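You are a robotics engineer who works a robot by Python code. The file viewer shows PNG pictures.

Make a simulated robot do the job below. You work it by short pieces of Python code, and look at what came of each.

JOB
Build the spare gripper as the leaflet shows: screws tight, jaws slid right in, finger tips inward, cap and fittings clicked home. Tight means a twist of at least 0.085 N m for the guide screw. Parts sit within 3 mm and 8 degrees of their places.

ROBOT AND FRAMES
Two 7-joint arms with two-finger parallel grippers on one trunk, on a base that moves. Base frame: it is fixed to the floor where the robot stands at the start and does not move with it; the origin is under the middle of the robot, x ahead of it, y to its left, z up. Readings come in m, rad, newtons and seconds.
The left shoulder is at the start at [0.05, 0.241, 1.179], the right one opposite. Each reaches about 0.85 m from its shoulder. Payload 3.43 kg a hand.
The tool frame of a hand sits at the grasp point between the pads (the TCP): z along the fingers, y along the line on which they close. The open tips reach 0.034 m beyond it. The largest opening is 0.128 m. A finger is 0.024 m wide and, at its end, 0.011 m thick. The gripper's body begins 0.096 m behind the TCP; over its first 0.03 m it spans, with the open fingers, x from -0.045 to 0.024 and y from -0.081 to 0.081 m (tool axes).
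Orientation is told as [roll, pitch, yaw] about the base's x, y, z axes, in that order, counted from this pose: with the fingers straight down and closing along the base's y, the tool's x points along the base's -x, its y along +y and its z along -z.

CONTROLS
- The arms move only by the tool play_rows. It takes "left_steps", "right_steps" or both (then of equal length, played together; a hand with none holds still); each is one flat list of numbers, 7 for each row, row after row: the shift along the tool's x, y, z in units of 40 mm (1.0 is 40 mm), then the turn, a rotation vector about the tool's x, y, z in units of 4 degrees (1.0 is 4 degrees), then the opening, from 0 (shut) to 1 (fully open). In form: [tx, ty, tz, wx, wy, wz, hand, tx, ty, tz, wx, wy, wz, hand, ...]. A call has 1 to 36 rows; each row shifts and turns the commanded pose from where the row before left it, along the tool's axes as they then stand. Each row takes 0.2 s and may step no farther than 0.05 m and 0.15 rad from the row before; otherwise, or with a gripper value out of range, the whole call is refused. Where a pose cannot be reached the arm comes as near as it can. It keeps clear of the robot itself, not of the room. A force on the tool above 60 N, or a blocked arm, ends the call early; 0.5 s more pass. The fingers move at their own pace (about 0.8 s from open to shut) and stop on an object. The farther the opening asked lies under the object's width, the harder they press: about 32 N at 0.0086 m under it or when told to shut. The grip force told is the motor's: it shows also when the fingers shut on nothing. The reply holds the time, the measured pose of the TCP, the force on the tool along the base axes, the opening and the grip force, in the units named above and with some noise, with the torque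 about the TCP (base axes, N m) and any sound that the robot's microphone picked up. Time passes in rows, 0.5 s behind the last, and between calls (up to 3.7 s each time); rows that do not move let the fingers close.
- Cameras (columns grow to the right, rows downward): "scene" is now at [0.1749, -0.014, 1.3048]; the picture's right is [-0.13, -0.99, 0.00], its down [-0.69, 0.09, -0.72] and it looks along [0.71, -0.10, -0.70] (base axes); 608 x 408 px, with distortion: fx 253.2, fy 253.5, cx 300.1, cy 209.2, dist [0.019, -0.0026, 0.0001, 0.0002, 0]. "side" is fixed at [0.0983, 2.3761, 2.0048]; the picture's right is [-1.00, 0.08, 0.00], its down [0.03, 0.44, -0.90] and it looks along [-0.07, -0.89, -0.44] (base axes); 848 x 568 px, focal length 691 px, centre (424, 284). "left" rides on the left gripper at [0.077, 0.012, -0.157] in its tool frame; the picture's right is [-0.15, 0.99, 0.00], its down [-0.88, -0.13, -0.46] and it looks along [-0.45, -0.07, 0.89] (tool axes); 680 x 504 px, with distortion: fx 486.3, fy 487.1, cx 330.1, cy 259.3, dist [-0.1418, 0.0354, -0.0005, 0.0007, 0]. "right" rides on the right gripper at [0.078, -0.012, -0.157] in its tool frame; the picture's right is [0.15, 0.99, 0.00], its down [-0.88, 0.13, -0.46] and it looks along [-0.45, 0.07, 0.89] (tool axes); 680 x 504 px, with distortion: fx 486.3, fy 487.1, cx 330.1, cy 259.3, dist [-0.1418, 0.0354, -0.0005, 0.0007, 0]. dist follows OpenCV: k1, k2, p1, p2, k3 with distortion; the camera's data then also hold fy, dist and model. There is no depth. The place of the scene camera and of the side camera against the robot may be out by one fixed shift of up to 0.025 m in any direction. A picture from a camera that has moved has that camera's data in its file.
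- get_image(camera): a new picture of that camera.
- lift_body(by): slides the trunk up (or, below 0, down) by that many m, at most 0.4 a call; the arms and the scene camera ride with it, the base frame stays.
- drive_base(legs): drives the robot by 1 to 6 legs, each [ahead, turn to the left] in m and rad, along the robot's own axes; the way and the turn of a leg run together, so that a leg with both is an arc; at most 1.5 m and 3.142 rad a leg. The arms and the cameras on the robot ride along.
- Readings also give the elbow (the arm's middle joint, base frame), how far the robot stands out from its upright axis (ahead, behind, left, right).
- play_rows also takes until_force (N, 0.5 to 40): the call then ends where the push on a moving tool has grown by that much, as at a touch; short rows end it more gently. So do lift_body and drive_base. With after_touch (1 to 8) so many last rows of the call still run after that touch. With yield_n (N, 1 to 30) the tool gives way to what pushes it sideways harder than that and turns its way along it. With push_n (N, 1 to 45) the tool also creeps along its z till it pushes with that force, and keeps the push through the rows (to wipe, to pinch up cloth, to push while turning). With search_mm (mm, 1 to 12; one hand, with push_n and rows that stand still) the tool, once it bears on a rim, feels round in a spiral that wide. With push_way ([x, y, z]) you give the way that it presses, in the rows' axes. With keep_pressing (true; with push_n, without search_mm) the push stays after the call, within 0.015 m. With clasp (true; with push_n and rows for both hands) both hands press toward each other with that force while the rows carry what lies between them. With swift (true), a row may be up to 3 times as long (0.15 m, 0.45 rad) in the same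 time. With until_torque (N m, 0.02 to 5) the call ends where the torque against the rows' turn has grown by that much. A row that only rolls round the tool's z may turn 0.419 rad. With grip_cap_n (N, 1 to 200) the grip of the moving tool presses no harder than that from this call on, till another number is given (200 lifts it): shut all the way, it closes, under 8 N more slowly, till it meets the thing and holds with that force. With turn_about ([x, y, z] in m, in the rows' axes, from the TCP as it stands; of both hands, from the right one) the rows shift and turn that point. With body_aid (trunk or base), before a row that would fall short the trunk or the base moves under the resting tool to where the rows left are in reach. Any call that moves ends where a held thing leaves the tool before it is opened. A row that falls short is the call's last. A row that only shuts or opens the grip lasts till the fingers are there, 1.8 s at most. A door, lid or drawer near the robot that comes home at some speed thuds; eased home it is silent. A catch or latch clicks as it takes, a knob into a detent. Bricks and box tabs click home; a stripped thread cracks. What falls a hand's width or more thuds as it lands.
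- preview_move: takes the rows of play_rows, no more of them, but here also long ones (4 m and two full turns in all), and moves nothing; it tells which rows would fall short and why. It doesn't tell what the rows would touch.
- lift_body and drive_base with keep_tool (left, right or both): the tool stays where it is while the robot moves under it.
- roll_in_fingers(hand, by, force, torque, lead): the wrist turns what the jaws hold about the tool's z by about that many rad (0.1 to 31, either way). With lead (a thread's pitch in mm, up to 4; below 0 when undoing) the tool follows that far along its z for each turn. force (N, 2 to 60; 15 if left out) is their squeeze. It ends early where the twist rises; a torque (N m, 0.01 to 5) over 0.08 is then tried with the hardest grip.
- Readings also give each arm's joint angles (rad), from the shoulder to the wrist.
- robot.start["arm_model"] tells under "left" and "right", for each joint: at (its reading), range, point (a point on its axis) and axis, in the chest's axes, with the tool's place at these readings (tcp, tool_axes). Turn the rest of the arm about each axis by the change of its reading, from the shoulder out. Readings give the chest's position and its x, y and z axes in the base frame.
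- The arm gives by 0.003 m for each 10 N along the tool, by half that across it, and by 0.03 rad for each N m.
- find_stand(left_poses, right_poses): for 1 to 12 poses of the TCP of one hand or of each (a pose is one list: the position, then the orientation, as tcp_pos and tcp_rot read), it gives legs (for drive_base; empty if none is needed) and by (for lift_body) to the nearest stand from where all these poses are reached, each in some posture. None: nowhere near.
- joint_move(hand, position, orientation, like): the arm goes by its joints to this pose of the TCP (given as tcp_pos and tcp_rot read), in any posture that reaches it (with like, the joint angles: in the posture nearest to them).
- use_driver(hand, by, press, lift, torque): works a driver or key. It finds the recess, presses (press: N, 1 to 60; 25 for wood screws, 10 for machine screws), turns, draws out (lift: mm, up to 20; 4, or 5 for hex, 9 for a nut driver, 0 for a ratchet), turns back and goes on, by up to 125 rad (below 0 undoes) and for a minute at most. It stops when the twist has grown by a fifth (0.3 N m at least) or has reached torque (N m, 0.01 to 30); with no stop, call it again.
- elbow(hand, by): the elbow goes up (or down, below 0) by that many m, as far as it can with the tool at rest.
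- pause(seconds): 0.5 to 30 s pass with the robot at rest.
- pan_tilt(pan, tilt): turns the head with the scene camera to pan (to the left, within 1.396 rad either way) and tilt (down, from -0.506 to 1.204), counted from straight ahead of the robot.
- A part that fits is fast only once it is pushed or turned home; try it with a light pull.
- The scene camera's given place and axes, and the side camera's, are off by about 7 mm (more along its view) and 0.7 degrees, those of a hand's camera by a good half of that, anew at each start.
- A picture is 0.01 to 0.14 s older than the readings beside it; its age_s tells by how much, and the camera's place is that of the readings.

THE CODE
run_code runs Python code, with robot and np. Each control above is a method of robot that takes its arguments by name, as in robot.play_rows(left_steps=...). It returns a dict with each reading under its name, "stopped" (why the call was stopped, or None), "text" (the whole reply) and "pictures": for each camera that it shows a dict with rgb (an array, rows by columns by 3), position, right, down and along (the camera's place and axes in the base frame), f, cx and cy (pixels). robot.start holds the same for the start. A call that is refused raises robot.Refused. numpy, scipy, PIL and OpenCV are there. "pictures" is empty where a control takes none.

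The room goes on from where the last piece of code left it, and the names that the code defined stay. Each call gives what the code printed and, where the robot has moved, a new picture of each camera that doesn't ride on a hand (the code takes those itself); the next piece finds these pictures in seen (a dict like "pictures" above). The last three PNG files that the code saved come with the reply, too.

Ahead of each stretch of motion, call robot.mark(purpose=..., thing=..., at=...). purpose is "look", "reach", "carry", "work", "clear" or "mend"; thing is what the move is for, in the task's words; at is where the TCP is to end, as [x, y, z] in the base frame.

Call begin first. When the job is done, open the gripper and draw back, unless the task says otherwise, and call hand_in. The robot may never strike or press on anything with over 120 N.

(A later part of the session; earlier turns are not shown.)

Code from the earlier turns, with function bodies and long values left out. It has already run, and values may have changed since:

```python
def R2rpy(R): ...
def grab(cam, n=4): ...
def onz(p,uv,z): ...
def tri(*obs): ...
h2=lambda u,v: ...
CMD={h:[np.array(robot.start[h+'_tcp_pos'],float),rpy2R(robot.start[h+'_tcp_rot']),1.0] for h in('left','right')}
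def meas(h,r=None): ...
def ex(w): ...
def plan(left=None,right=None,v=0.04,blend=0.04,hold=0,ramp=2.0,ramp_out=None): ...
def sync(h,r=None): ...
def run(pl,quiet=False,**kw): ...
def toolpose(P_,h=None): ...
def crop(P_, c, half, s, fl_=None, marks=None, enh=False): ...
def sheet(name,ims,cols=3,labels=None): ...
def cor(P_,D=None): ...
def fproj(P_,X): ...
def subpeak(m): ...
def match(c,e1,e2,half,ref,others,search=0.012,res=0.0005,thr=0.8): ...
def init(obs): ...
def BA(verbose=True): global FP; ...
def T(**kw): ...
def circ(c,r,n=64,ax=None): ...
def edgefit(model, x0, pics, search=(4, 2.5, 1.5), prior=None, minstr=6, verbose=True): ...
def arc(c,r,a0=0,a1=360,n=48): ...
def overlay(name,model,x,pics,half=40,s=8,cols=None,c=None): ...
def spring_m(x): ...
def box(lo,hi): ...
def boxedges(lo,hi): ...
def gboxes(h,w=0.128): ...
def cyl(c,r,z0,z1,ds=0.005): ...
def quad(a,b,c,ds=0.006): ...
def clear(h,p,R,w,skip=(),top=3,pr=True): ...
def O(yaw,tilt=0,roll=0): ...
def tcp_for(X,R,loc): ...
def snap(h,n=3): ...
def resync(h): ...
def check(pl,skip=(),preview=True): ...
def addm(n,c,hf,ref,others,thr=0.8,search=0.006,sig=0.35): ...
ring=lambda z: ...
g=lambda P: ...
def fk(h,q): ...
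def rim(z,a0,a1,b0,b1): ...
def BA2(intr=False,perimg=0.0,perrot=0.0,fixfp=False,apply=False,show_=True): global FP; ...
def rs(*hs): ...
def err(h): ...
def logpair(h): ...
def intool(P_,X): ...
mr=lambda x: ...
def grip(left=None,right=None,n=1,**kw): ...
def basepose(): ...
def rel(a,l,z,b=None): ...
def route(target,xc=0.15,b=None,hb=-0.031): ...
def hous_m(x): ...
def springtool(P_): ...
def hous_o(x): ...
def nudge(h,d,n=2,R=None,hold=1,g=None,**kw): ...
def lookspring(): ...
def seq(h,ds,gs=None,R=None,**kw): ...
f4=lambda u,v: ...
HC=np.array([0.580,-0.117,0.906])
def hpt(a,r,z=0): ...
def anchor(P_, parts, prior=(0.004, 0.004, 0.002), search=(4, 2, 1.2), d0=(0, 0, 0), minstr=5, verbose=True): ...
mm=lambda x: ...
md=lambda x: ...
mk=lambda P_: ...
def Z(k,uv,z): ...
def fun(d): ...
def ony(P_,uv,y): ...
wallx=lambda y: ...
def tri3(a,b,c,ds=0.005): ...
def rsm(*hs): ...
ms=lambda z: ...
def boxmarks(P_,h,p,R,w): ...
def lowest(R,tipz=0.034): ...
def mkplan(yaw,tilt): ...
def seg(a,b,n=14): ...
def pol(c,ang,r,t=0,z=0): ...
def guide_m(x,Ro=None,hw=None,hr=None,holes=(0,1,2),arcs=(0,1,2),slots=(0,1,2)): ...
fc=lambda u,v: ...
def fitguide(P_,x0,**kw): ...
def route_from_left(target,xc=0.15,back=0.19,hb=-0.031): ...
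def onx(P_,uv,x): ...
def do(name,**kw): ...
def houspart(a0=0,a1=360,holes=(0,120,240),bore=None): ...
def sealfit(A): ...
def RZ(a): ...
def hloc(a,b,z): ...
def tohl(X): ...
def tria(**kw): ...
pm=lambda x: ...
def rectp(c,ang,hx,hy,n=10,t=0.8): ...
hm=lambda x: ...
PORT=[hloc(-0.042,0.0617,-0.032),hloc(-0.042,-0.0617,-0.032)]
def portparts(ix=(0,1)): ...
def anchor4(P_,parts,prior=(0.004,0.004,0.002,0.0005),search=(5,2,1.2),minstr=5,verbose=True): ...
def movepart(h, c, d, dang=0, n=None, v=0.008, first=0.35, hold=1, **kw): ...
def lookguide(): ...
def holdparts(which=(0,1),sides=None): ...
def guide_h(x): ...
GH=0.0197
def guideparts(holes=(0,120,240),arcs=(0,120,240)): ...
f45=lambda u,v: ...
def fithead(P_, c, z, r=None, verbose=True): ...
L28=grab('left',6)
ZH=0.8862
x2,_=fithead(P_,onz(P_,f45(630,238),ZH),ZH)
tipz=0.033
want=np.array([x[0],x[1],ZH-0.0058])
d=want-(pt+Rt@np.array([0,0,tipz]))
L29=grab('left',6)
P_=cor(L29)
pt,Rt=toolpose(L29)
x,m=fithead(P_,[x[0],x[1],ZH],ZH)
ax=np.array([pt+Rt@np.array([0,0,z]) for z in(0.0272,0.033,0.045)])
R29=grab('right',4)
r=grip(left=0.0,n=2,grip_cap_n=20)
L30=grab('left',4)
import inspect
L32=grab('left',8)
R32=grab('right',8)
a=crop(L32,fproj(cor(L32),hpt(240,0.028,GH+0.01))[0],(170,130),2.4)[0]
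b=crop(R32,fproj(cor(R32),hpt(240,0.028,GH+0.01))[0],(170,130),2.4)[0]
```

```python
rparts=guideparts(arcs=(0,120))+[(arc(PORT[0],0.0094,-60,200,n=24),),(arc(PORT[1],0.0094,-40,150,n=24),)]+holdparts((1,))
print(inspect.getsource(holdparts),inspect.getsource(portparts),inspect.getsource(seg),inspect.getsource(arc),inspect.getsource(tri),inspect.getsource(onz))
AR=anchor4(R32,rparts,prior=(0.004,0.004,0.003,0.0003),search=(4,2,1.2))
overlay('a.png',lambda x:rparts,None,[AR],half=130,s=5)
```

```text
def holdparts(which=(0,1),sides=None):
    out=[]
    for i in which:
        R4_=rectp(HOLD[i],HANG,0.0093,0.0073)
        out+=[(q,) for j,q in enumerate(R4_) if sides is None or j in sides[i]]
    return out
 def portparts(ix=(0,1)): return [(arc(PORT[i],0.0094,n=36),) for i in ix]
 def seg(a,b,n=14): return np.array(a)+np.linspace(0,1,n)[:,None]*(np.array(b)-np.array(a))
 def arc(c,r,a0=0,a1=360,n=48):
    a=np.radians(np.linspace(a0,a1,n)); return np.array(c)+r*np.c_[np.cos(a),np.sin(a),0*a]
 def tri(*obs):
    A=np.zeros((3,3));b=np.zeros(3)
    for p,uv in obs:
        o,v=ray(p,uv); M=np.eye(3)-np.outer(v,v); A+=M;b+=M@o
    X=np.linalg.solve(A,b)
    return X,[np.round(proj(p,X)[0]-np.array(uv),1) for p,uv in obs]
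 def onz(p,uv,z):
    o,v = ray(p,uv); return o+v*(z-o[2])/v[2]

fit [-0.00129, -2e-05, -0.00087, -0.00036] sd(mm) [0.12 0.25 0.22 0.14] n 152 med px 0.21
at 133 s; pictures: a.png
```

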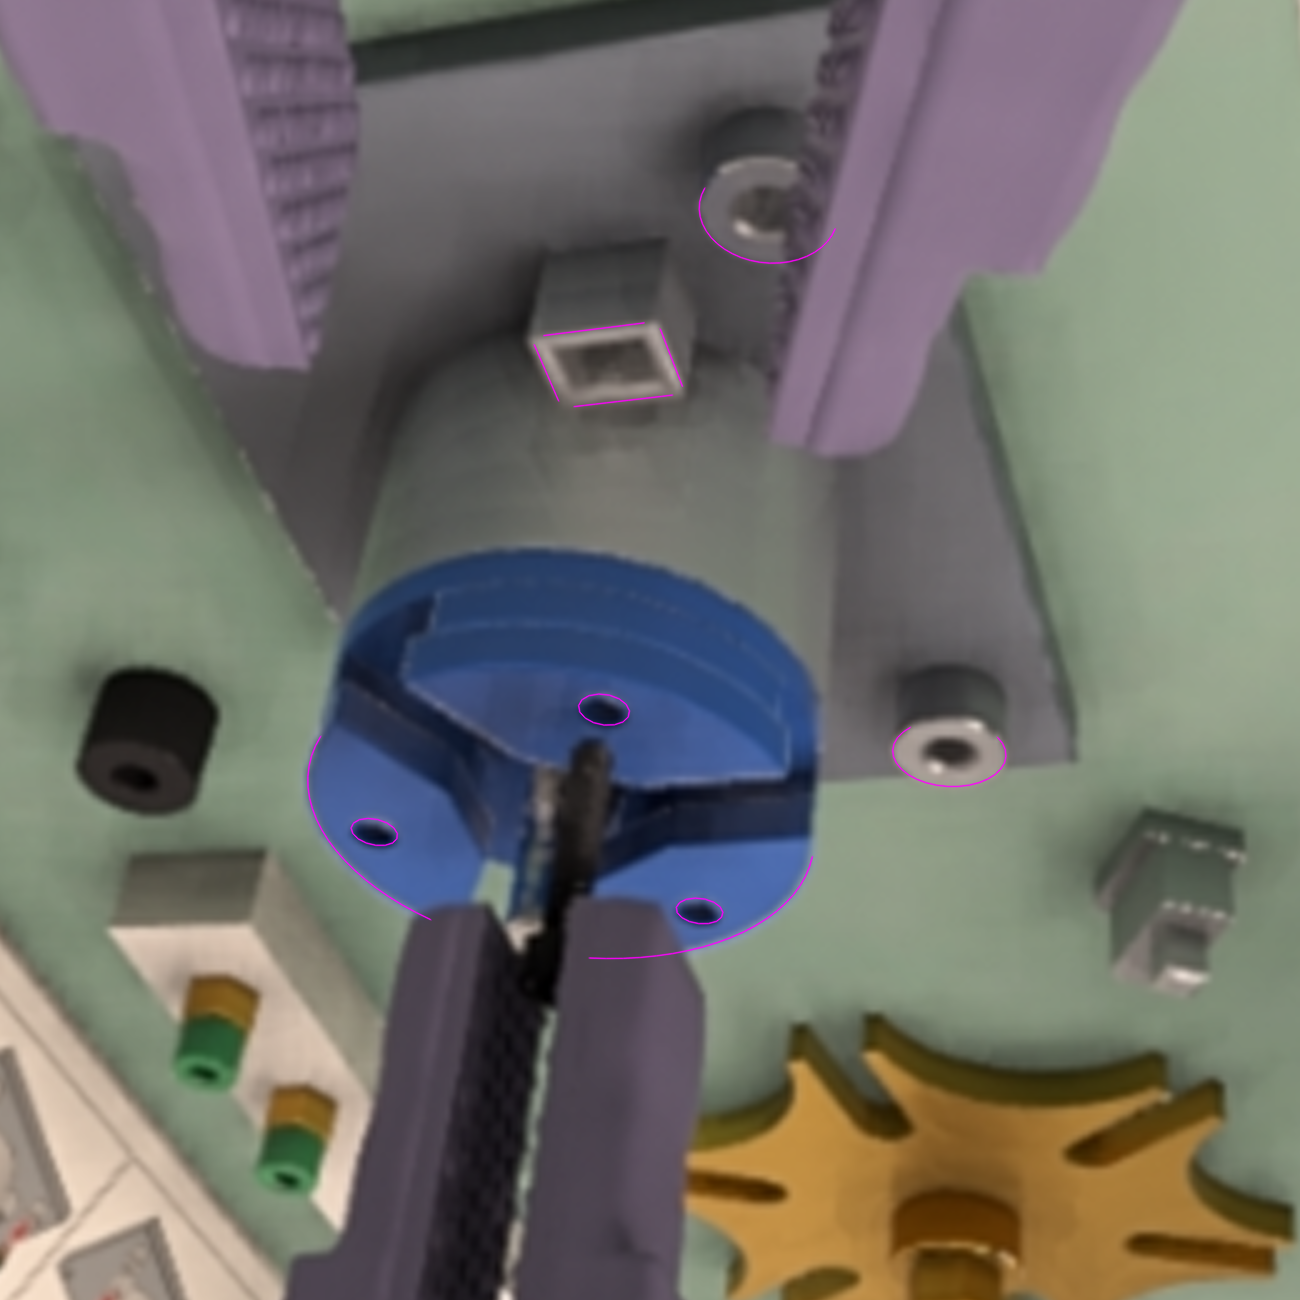

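```python
lparts=guideparts(holes=(0,),arcs=())+[(arc(HC+[0,0,GH],0.0358,-30,40,20),),(arc(HC+[0,0,GH],0.0358,205,280,20),)]+portparts((1,))+holdparts((1,))
AL=anchor4(L32,lparts,prior=(0.004,0.004,0.003,0.0003),search=(5,2,1.2))
overlay('a.png',lambda x:lparts+guideparts(holes=(240,120),arcs=()),None,[AL],half=130,s=5)
print(AL['tool'][0],hpt(240,0.028,GH))
```

```text
fit [-0.00113, 0.00134, 0.0004, 0.00056] sd(mm) [0.07 0.09 0.37 0.14] n 112 med px 0.22
[ 0.566  -0.1418  0.9952] [ 0.5655 -0.1409  0.9257]
at 133 s; pictures: a.png
```

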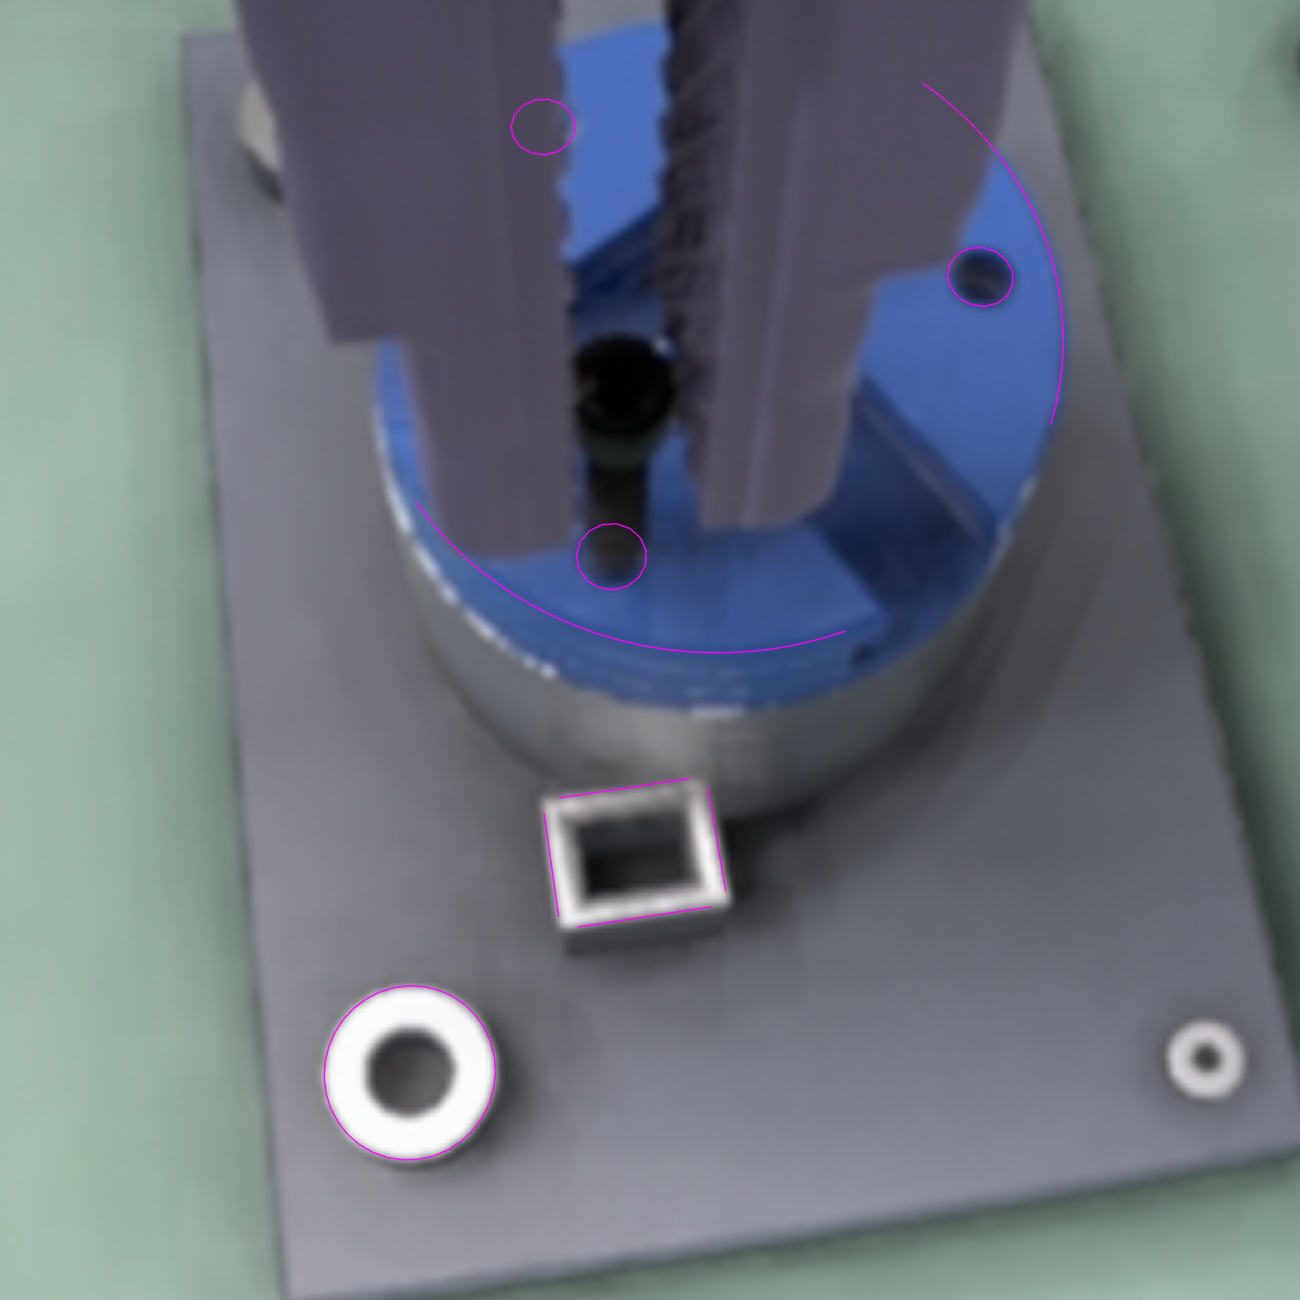

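```python
def cyl_sil(P_,a,b,r,n=12):
    a=np.array(a,float);b=np.array(b,float); u=(b-a)/np.linalg.norm(b-a); v=(a+b)/2-P_['position']; s=np.cross(u,v); s/=np.linalg.norm(s)
    return [seg(a+sg*s*r,b+sg*s*r,n) for sg in(1,-1)]
def screw_m(x):
    # tip x,y,z ; lean x,y ; r
    t=x[:3]; u=np.array([x[3]*10,x[4]*10,1.]); u/=np.linalg.norm(u); out=[]
    for i,P_ in enumerate([AL,AR]):
        hi=0.020 if i==0 else 0.010
        out+=[(q,[i]) for q in cyl_sil(P_,t+u*0.002,t+u*hi,x[5])]
        v=t[:2]-P_['position'][:2]; a=np.degrees(np.arctan2(v[1],v[0]))+180
        out.append((arc(t,x[5]*0.9,a-50,a+50,10),[i]))
    return out
h240=hpt(240,0.028,GH)
xs=edgefit(screw_m,[h240[0],h240[1]-0.0005,0.932,0,0,0.0025],[AL,AR],search=(3,2,1.2),prior=[1,1,1,0.002,0.002,0.0003])
print('tip - hole',(xs[:3]-h240)*1e3)
overlay('a.png',screw_m,xs,[AL,AR],half=40,s=10)
```

```text
fit [0.5657, -0.14191, 0.93286, 0.001, 0.00028, 0.00276] sd(mm) [0.18 0.52 0.4  0.89 2.01 0.04] n 58 med px 0.18
tip - hole [ 0.2499 -0.9837  7.1594]
at 133 s; pictures: a.png
```

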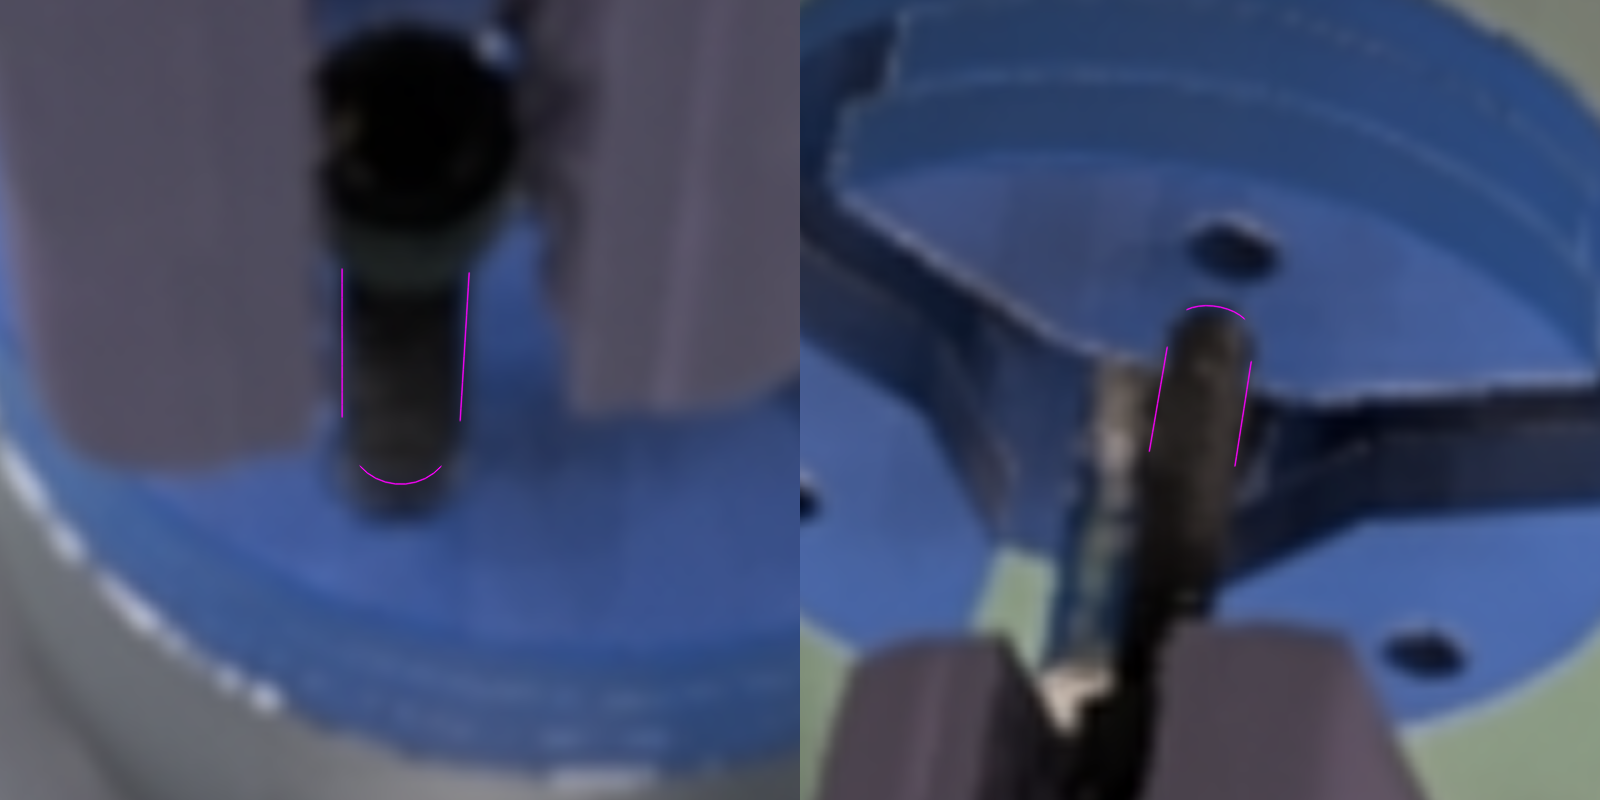

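```python
robot.mark(purpose='carry',thing='guide screw',at=[0.5655,-0.141,0.969])
p0,R0_,g=CMD['left']; p0=p0.copy(); base0=p0.copy()
ds=[(-0.0004,0.0009,-0.002),(-0.0004,0.0009,-0.005),(-0.0004,0.0009,-0.009),(-0.0004,0.0009,-0.013),(-0.0004,0.0009,-0.017),(-0.0004,0.0009,-0.021),(-0.0004,0.0009,-0.024),(-0.0004,0.0009,-0.026),(-0.0004,0.0009,-0.0275),(-0.0004,0.0009,-0.029),(-0.0004,0.0009,-0.030),(-0.0004,0.0009,-0.031),(-0.0004,0.0009,-0.032)]
ys=[88.5,88.5,88.5,91,95,99,102,103.7,103.7,103.7,103.7,103.7,103.7]
r=run({'left':[(p0+np.array(d),O(y),g) for d,y in zip(ds,ys)]},until_force=3)
print(r['text'])
L33=grab('left',6); R33=grab('right',6)
AL=anchor4(L33,lparts,prior=(0.004,0.004,0.003,0.0003),search=(5,2,1.2)); print(AL['tool'][0]-h240)
sheet('a.png',[crop(L33,fproj(AL,hpt(240,0.028,GH+0.01))[0],(130,100),3)[0],crop(R33,fproj(AR,hpt(240,0.028,GH+0.01))[0],(65,50),6,fl_=False)[0]],2)
```

```text
left pos [ 0.565  -0.1382  0.9641] rpy [  0.1  -0.2 103.5] err mm [ 0.9 -0.2 -0.6] F [0.2, -0.6, 0.2] T [0.01, 0.0, -0.02] w 0.009 gf 20.7
  t 135.9 stopped: None | base [0.2003, 0.1547, -0.619] chest z 1.1802 ["left joints allow a turn about the tool's z of: [3.491, -2.443]", 'stops so far: 2']
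time_s: 135.9
left_tcp_pos: [0.565, -0.1382, 0.9641]
left_tcp_rot: [0.001, -0.004, 1.807]
left_wrist_force: [0.2, -0.6, 0.2]
left_ft_torque: [0.01, 0.0, -0.02]
left_gripper_width: 0.009
left_finger_force: 20.7
left_joint angles: [1.688, 0.099, -1.662, 1.382, -1.44, 1.52, 0.557]
left_elbow: [0.6389, 0.1514, 1.2146]
right_tcp_pos: [0.5158, -0.2801, 0.9809]
right_tcp_rot: [-0.009, 1.15, -1.978]
right_wrist_force: [-0.2, -0.2, 1.0]
right_ft_torque: [-0.02, 0.0, 0.01]
right_gripper_width: 0.0381
right_finger_force: 0.1
right_joint angles: [1.424, 0.834, -1.67, 1.157, -0.4, 1.382, -1.737]
right_elbow: [0.1607, -0.3784, 1.1451]
left joints allow a turn about the tool's z of: [3.491, -2.443]
trunk travel left (down, up): [-0.351, 0.05]
robot x, y, heading: [0.2003, 0.1547, -0.619]
stands out: [0.6, 0.28, 0.311, 0.518]
chest position: [0.2041, 0.1532, 1.1802]
chest axes: [[0.8135, -0.5816, 0.0], [0.5816, 0.8135, 0.0], [0.0, 0.0, 1.0]]
head pan, tilt: [-0.133, 0.77]
stops so far: 2
fit [-0.00198, 0.0, 0.00101, 0.00014] sd(mm) [0.06 0.07 0.21 0.14] n 119 med px 0.27
[ 0.     -0.0002  0.0378]
at 136 s; pictures: scene, side, a.png
```

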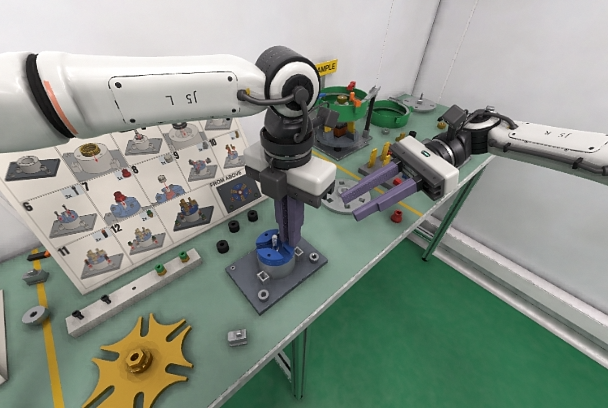

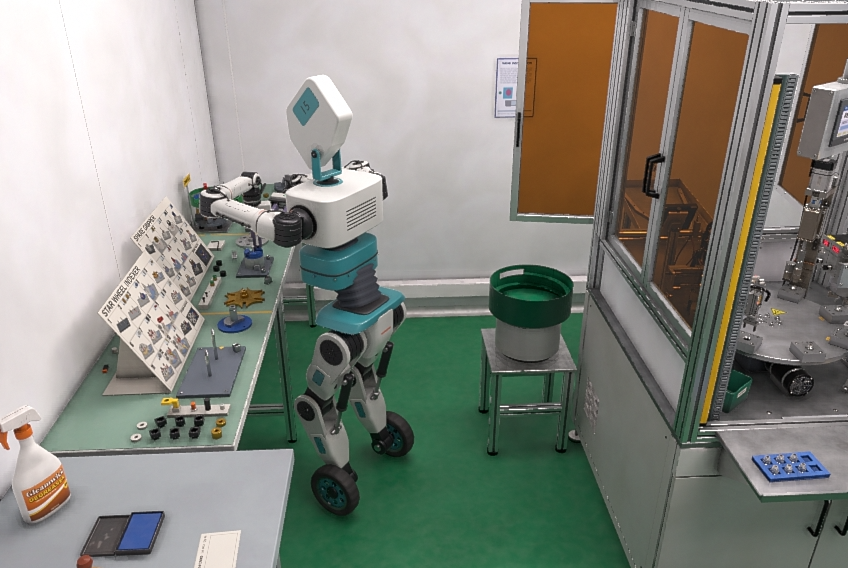

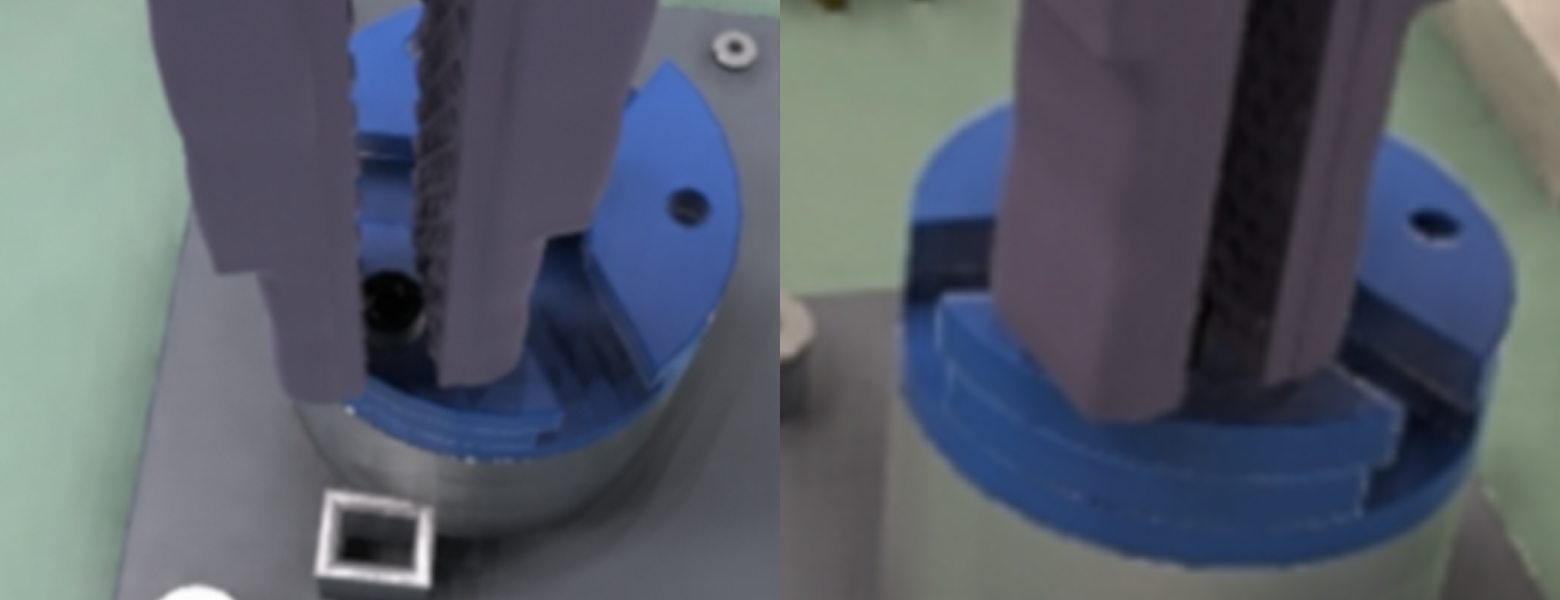

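```python
robot.mark(purpose='carry',thing='guide screw',at=[0.5655,-0.141,0.961])
keep=[CMD['left'][0].copy(),CMD['left'][1].copy()]
r=seq('left',[(0,0,-0.0006*k) for k in range(1,7)],until_force=2.5)
print(r['text'].split('head pan')[-1])
L34=grab('left',6); R34=grab('right',6)
AL=anchor4(L34,lparts,prior=(0.004,0.004,0.003,0.0003),search=(5,2,1.2)); print(AL['tool'][0]-h240)
sheet('a.png',[crop(L34,fproj(AL,hpt(240,0.028,GH+0.01))[0],(130,100),3)[0],crop(R34,fproj(AR,hpt(240,0.028,GH+0.01))[0],(65,50),6,fl_=False)[0]],2)
```

```text
left pos [ 0.565  -0.1382  0.9641] rpy [  0.1  -0.2 103.5] err mm [ 0.9 -0.2  3. ] F [-0.2, -0.8, 0.4] T [0.01, -0.03, 0.03] w 0.009 gf 21.5
  t 137.0 stopped: stopped in row 3 (left hand): the force on the tool changed by as much as was asked; the commanded pose now lies on the row's line, as far along as the tool got | base [0.2003, 0.1547, -0.619] chest z 1.1802 ["left joints allow a turn about the tool's z of: [3.491, -2.443]", 'stops so far: 2', "stopped in row 3 (left hand): the force on the tool changed by as much as was asked; the commanded pose now lies on the row's line, as far along as the tool got"]
, tilt: [-0.133, 0.77]
stops so far: 2
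stopped in row 3 (left hand): the force on the tool changed by as much as was asked; the commanded pose now lies on the row's line, as far along as the tool got
fit [-0.00204, 3e-05, 0.00113, 0.00031] sd(mm) [0.08 0.08 0.24 0.19] n 121 med px 0.3
[ 0.0001 -0.0002  0.0377]
at 137 s; pictures: scene, side, a.png
```

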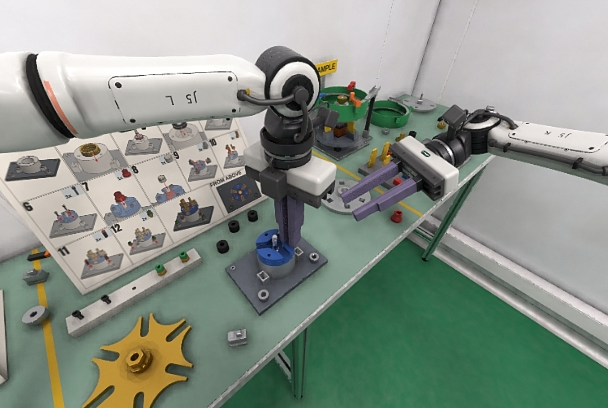

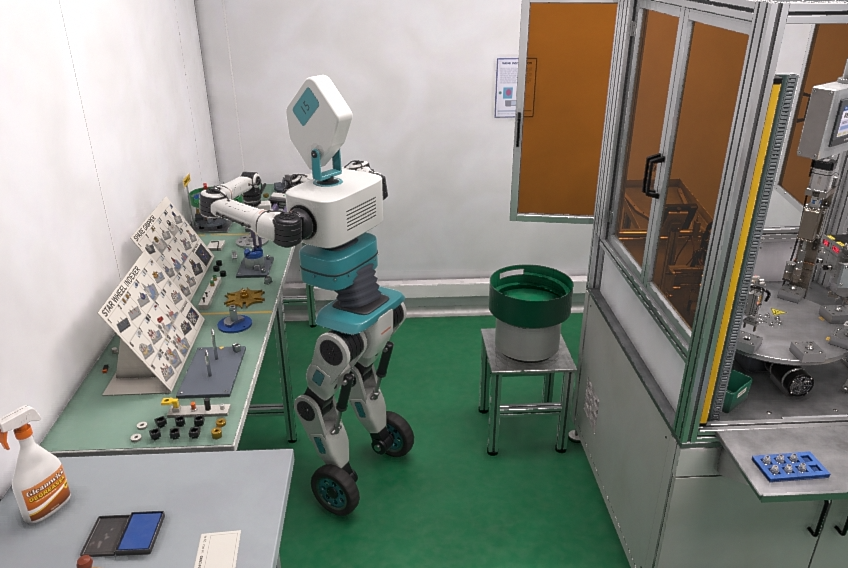

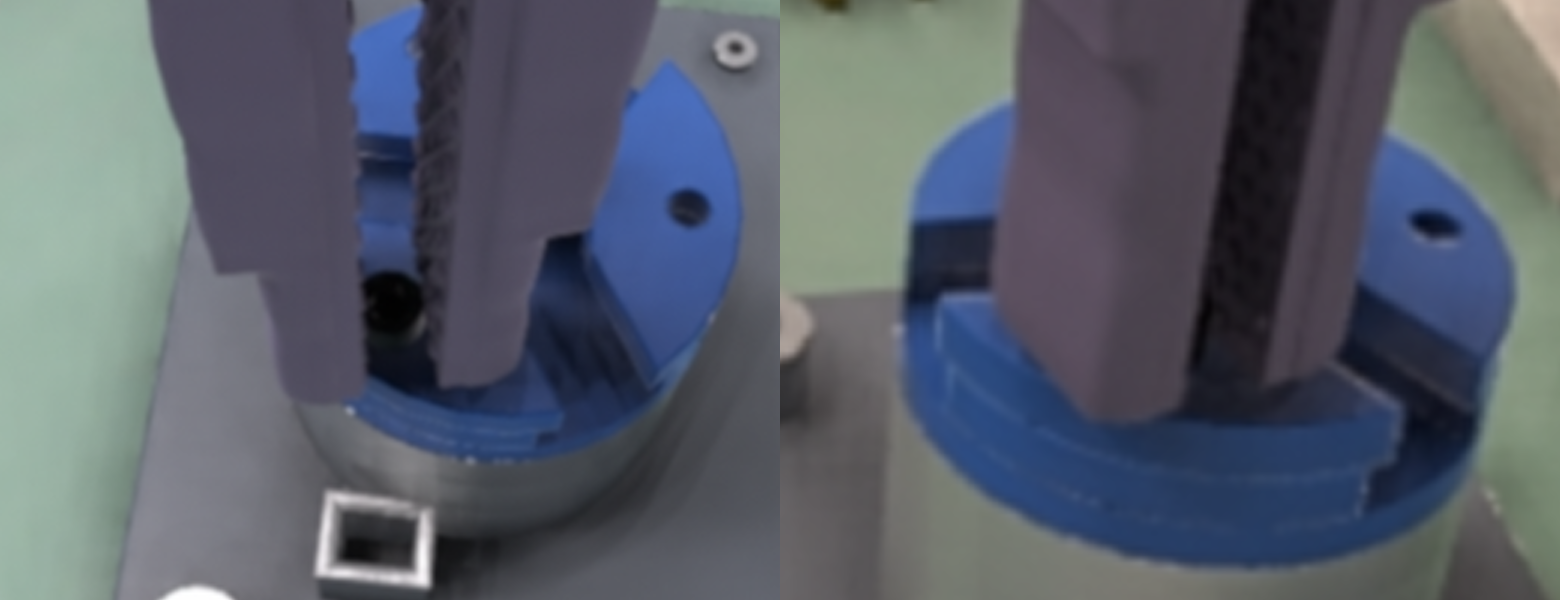

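```python
robot.mark(purpose='work',thing='guide screw',at=[0.5655,-0.141,0.962])
r=do('roll_in_fingers',hand='left',by=3.1,force=15,torque=0.12,lead=0.6)
print(r['text'])
L35=grab('left',6); R35=grab('right',6)
AL=anchor4(L35,lparts,prior=(0.004,0.004,0.003,0.0003),search=(5,2,1.2)); print(AL['tool'][0]-h240)
sheet('a.png',[crop(L35,fproj(AL,hpt(240,0.028,GH+0.01))[0],(130,100),3)[0],crop(R35,fproj(AR,hpt(240,0.028,GH+0.01))[0],(65,50),6,fl_=False)[0]],2)
```

```text
time_s: 144.2
left_tcp_pos: [0.5649, -0.1391, 0.9634]
left_tcp_rot: [0.002, -0.001, -1.285]
left_wrist_force: [-0.1, 0.2, -0.4]
left_mean force: [0.08, -0.06, 0.08]
left_ft_torque: [0.0, 0.0, -0.04]
left_gripper_width: 0.0162
left_finger_force: 0.1
left_joint angles: [1.623, 0.105, -1.564, 1.388, -1.525, 1.593, -2.525]
left_elbow: [0.6454, 0.1503, 1.1931]
right_tcp_pos: [0.5157, -0.2801, 0.9809]
right_tcp_rot: [-0.009, 1.15, -1.978]
right_wrist_force: [0.1, 0.3, -0.5]
right_mean force: [0.07, 0.11, -0.11]
right_ft_torque: [0.0, 0.01, -0.02]
right_gripper_width: 0.0381
right_finger_force: 0.1
right_joint angles: [1.431, 0.836, -1.669, 1.162, -0.398, 1.382, -1.73]
right_elbow: [0.1575, -0.3771, 1.1425]
trunk travel left (down, up): [-0.351, 0.05]
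robot x, y, heading: [0.2003, 0.1547, -0.619]
stands out: [0.6, 0.28, 0.309, 0.519]
chest position: [0.2043, 0.1548, 1.176]
chest axes: [[0.8135, -0.5816, 0.0], [0.5816, 0.8135, 0.0], [0.0, 0.0, 1.0]]
head pan, tilt: [-0.133, 0.77]
stops so far: 2
fingers rolled: 3.107
strokes: 2
fit [0.00018, -0.00019, 0.00031, -0.0004] sd(mm) [0.09 0.12 0.27 0.15] n 77 med px 0.27
[-0.0005  0.0005  0.0383]
at 144 s; pictures: scene, side, a.png
```

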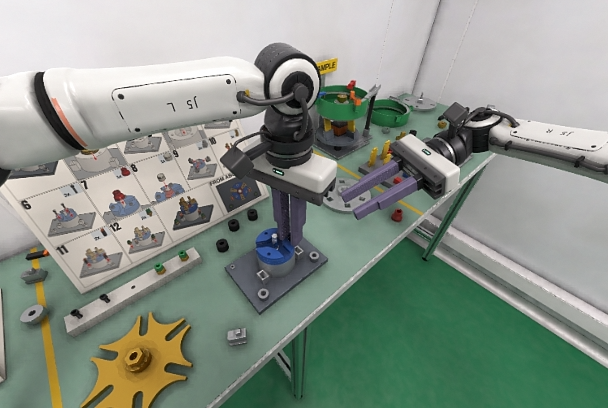

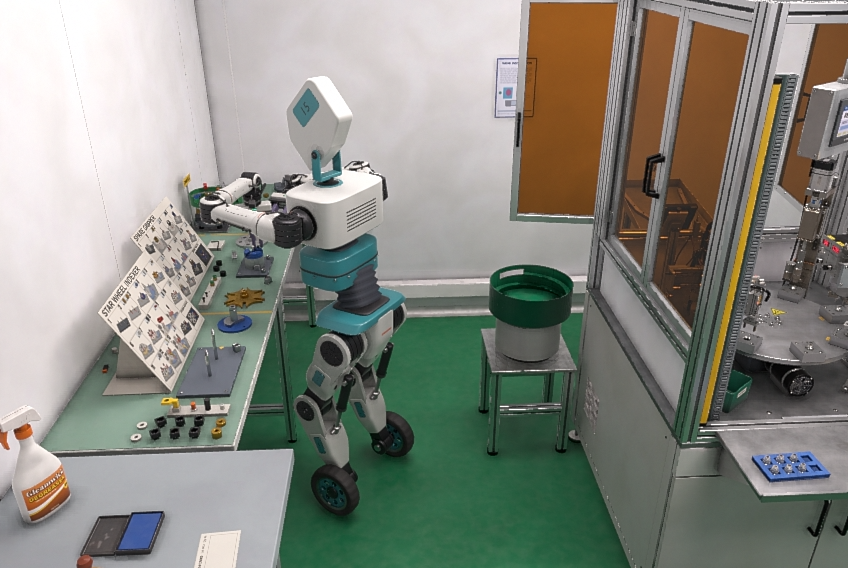

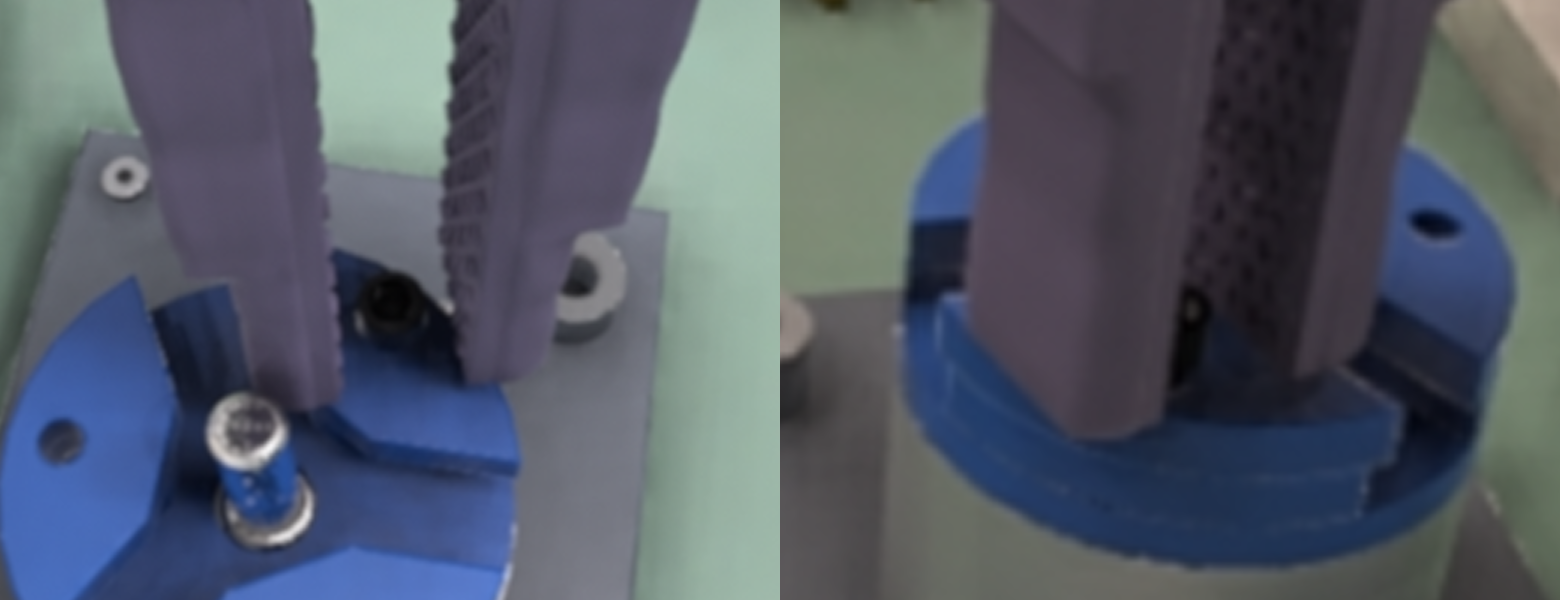

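```python
robot.mark(purpose='work',thing='guide screw',at=[0.5655,-0.141,0.961])
r=do('roll_in_fingers',hand='left',by=30,force=15,torque=0.12,lead=0.6)
print('\n'.join(l for l in r['text'].split('\n') if not l.startswith('right_')))
L36=grab('left',6); R36=grab('right',6)
AL=anchor4(L36,guideparts(holes=(0,120))+portparts((1,)),prior=(0.004,0.004,0.003,0.0003),search=(5,2,1.2)); print(AL['tool'][0]-h240)
sheet('a.png',[crop(L36,fproj(AL,hpt(240,0.028,GH+0.01))[0],(130,100),3)[0],crop(R36,fproj(AR,hpt(240,0.028,GH+0.01))[0],(65,50),6,fl_=False)[0]],2)
```

```text
time_s: 208.6
left_tcp_pos: [0.5657, -0.1395, 0.9599]
left_tcp_rot: [0.001, -0.016, -1.307]
left_wrist_force: [-0.5, 0.3, 0.1]
left_mean force: [-0.14, 0.18, 0.23]
left_ft_torque: [0.02, -0.01, -0.01]
left_gripper_width: 0.0163
left_finger_force: 0.2
left_joint angles: [1.592, 0.115, -1.532, 1.407, -1.567, 1.602, -2.536]
left_elbow: [0.6459, 0.1565, 1.1819]
trunk travel left (down, up): [-0.347, 0.054]
robot x, y, heading: [0.2003, 0.1547, -0.619]
stands out: [0.6, 0.28, 0.313, 0.519]
chest position: [0.2043, 0.1548, 1.176]
chest axes: [[0.8135, -0.5816, 0.0], [0.5816, 0.8135, 0.0], [0.0, 0.0, 1.0]]
head pan, tilt: [-0.133, 0.77]
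stops so far: 2
fingers rolled: 18.85
strokes: 7
fit [0.00171, -0.00022, -0.00254, -0.00041] sd(mm) [0.05 0.06 0.2  0.15] n 101 med px 0.25
[-0.0006  0.0009  0.0359]
at 209 s; pictures: scene, side, a.png
```

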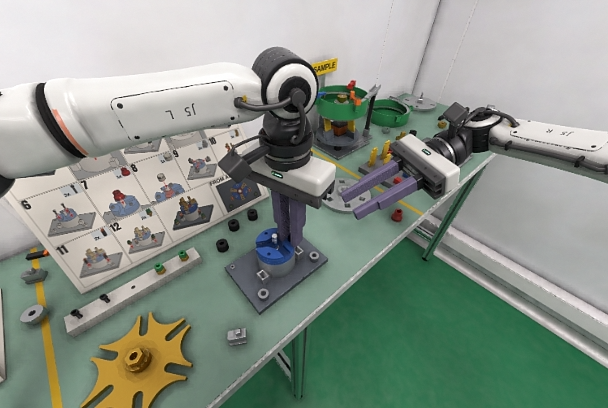

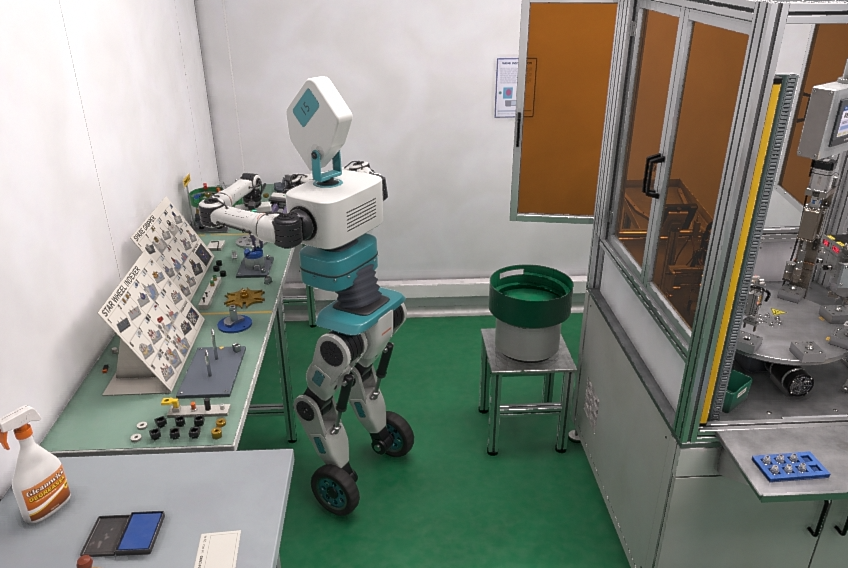

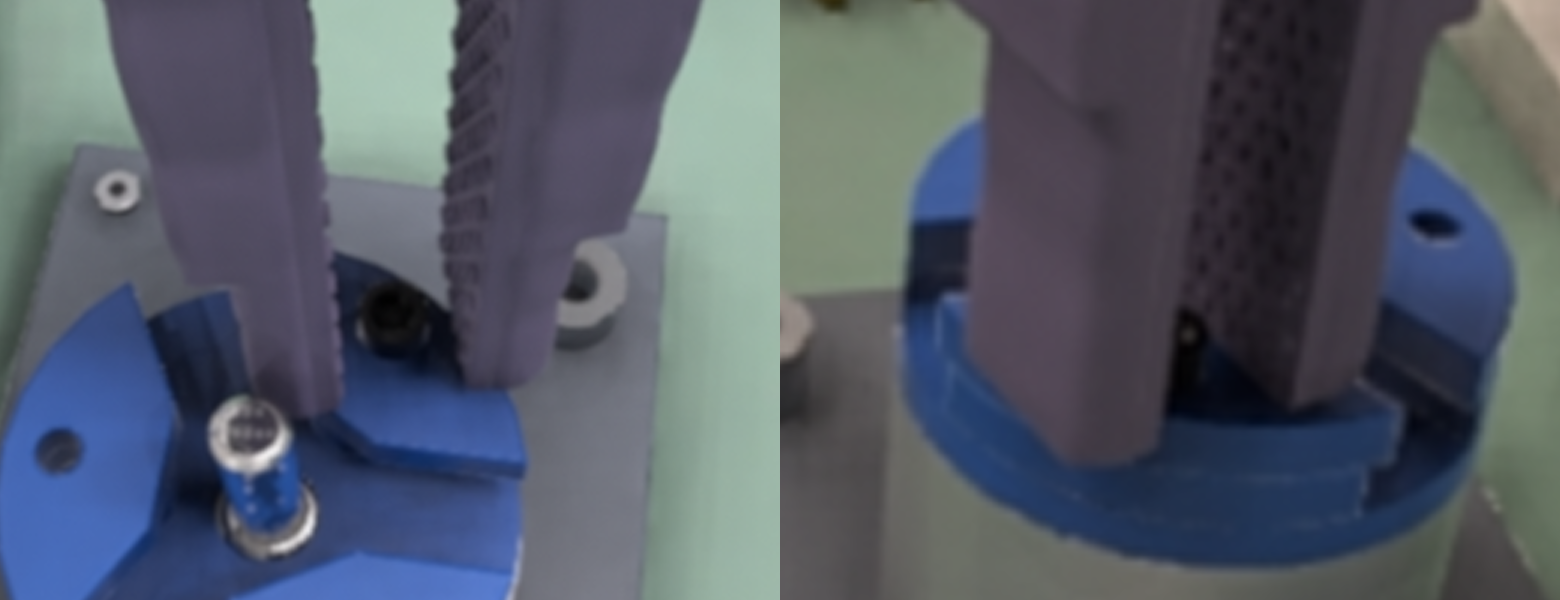

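```python
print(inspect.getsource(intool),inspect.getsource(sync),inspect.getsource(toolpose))
ims=[]
for P_ in (L33,L35,L36):
    ims.append(crop(P_,fproj(intool(P_),[0,0,0.03])[0],(45,45),6,marks=[fproj(intool(P_),arc((0,0,0.0273),0.0045))])[0])
for P_ in (R34,R35,R36):
    ims.append(crop(P_,fproj(AR,hpt(240,0.028,GH+0.005))[0],(27,27),10,fl_=False,marks=[fproj(AR,arc(h240,0.0045)),fproj(AR,arc(h240+[0,0,0.007],0.0045))],enh=True)[0])
sheet('a.png',ims,3)
print(toolpose(L36),meas('left'))
```

```text
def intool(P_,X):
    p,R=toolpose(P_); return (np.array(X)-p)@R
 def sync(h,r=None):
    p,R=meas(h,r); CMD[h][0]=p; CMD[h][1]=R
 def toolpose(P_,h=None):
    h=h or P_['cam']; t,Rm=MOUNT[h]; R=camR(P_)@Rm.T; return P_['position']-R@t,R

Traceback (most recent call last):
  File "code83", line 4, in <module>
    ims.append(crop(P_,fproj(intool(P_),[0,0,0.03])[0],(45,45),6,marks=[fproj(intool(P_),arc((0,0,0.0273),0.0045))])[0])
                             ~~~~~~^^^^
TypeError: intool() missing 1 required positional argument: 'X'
at 209 s; pictures: none, as the robot has not moved
```

```python
def tcam(P_):
    # the picture with its camera placed in the tool's own frame
    p,R=toolpose(P_); Q=dict(cor(P_)); Q['position']=(Q['position']-p)@R
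    for k in('right','down','along'): Q[k]=Q[k]@R
    return Q
ims=[]
for P_ in (L33,L35,L36):
    ims.append(crop(P_,fproj(tcam(P_),[0,0,0.03])[0],(45,45),6,marks=[fproj(tcam(P_),arc((0,0,0.0273),0.0045))],enh=True)[0])
for P_ in (R34,R35,R36):
    ims.append(crop(P_,fproj(AR,hpt(240,0.028,GH+0.005))[0],(27,27),10,fl_=False,marks=[fproj(AR,arc(h240,0.0045)),fproj(AR,arc(h240+[0,0,0.007],0.0045))],enh=True)[0])
sheet('a.png',ims,3)
print(toolpose(L36),meas('left'))
```

```text
(array([ 0.5665, -0.1402,  0.9591]), array([[-0.2596,  0.9657,  0.0037],
       [ 0.9656,  0.2596, -0.0144],
       [-0.0149, -0.0001, -0.9999]])) (array([ 0.5657, -0.1395,  0.9599]), array([[-0.2607,  0.9654,  0.0051],
       [ 0.9653,  0.2608, -0.0152],
       [-0.016 ,  0.001 , -0.9999]]))
at 209 s; pictures: a.png
```

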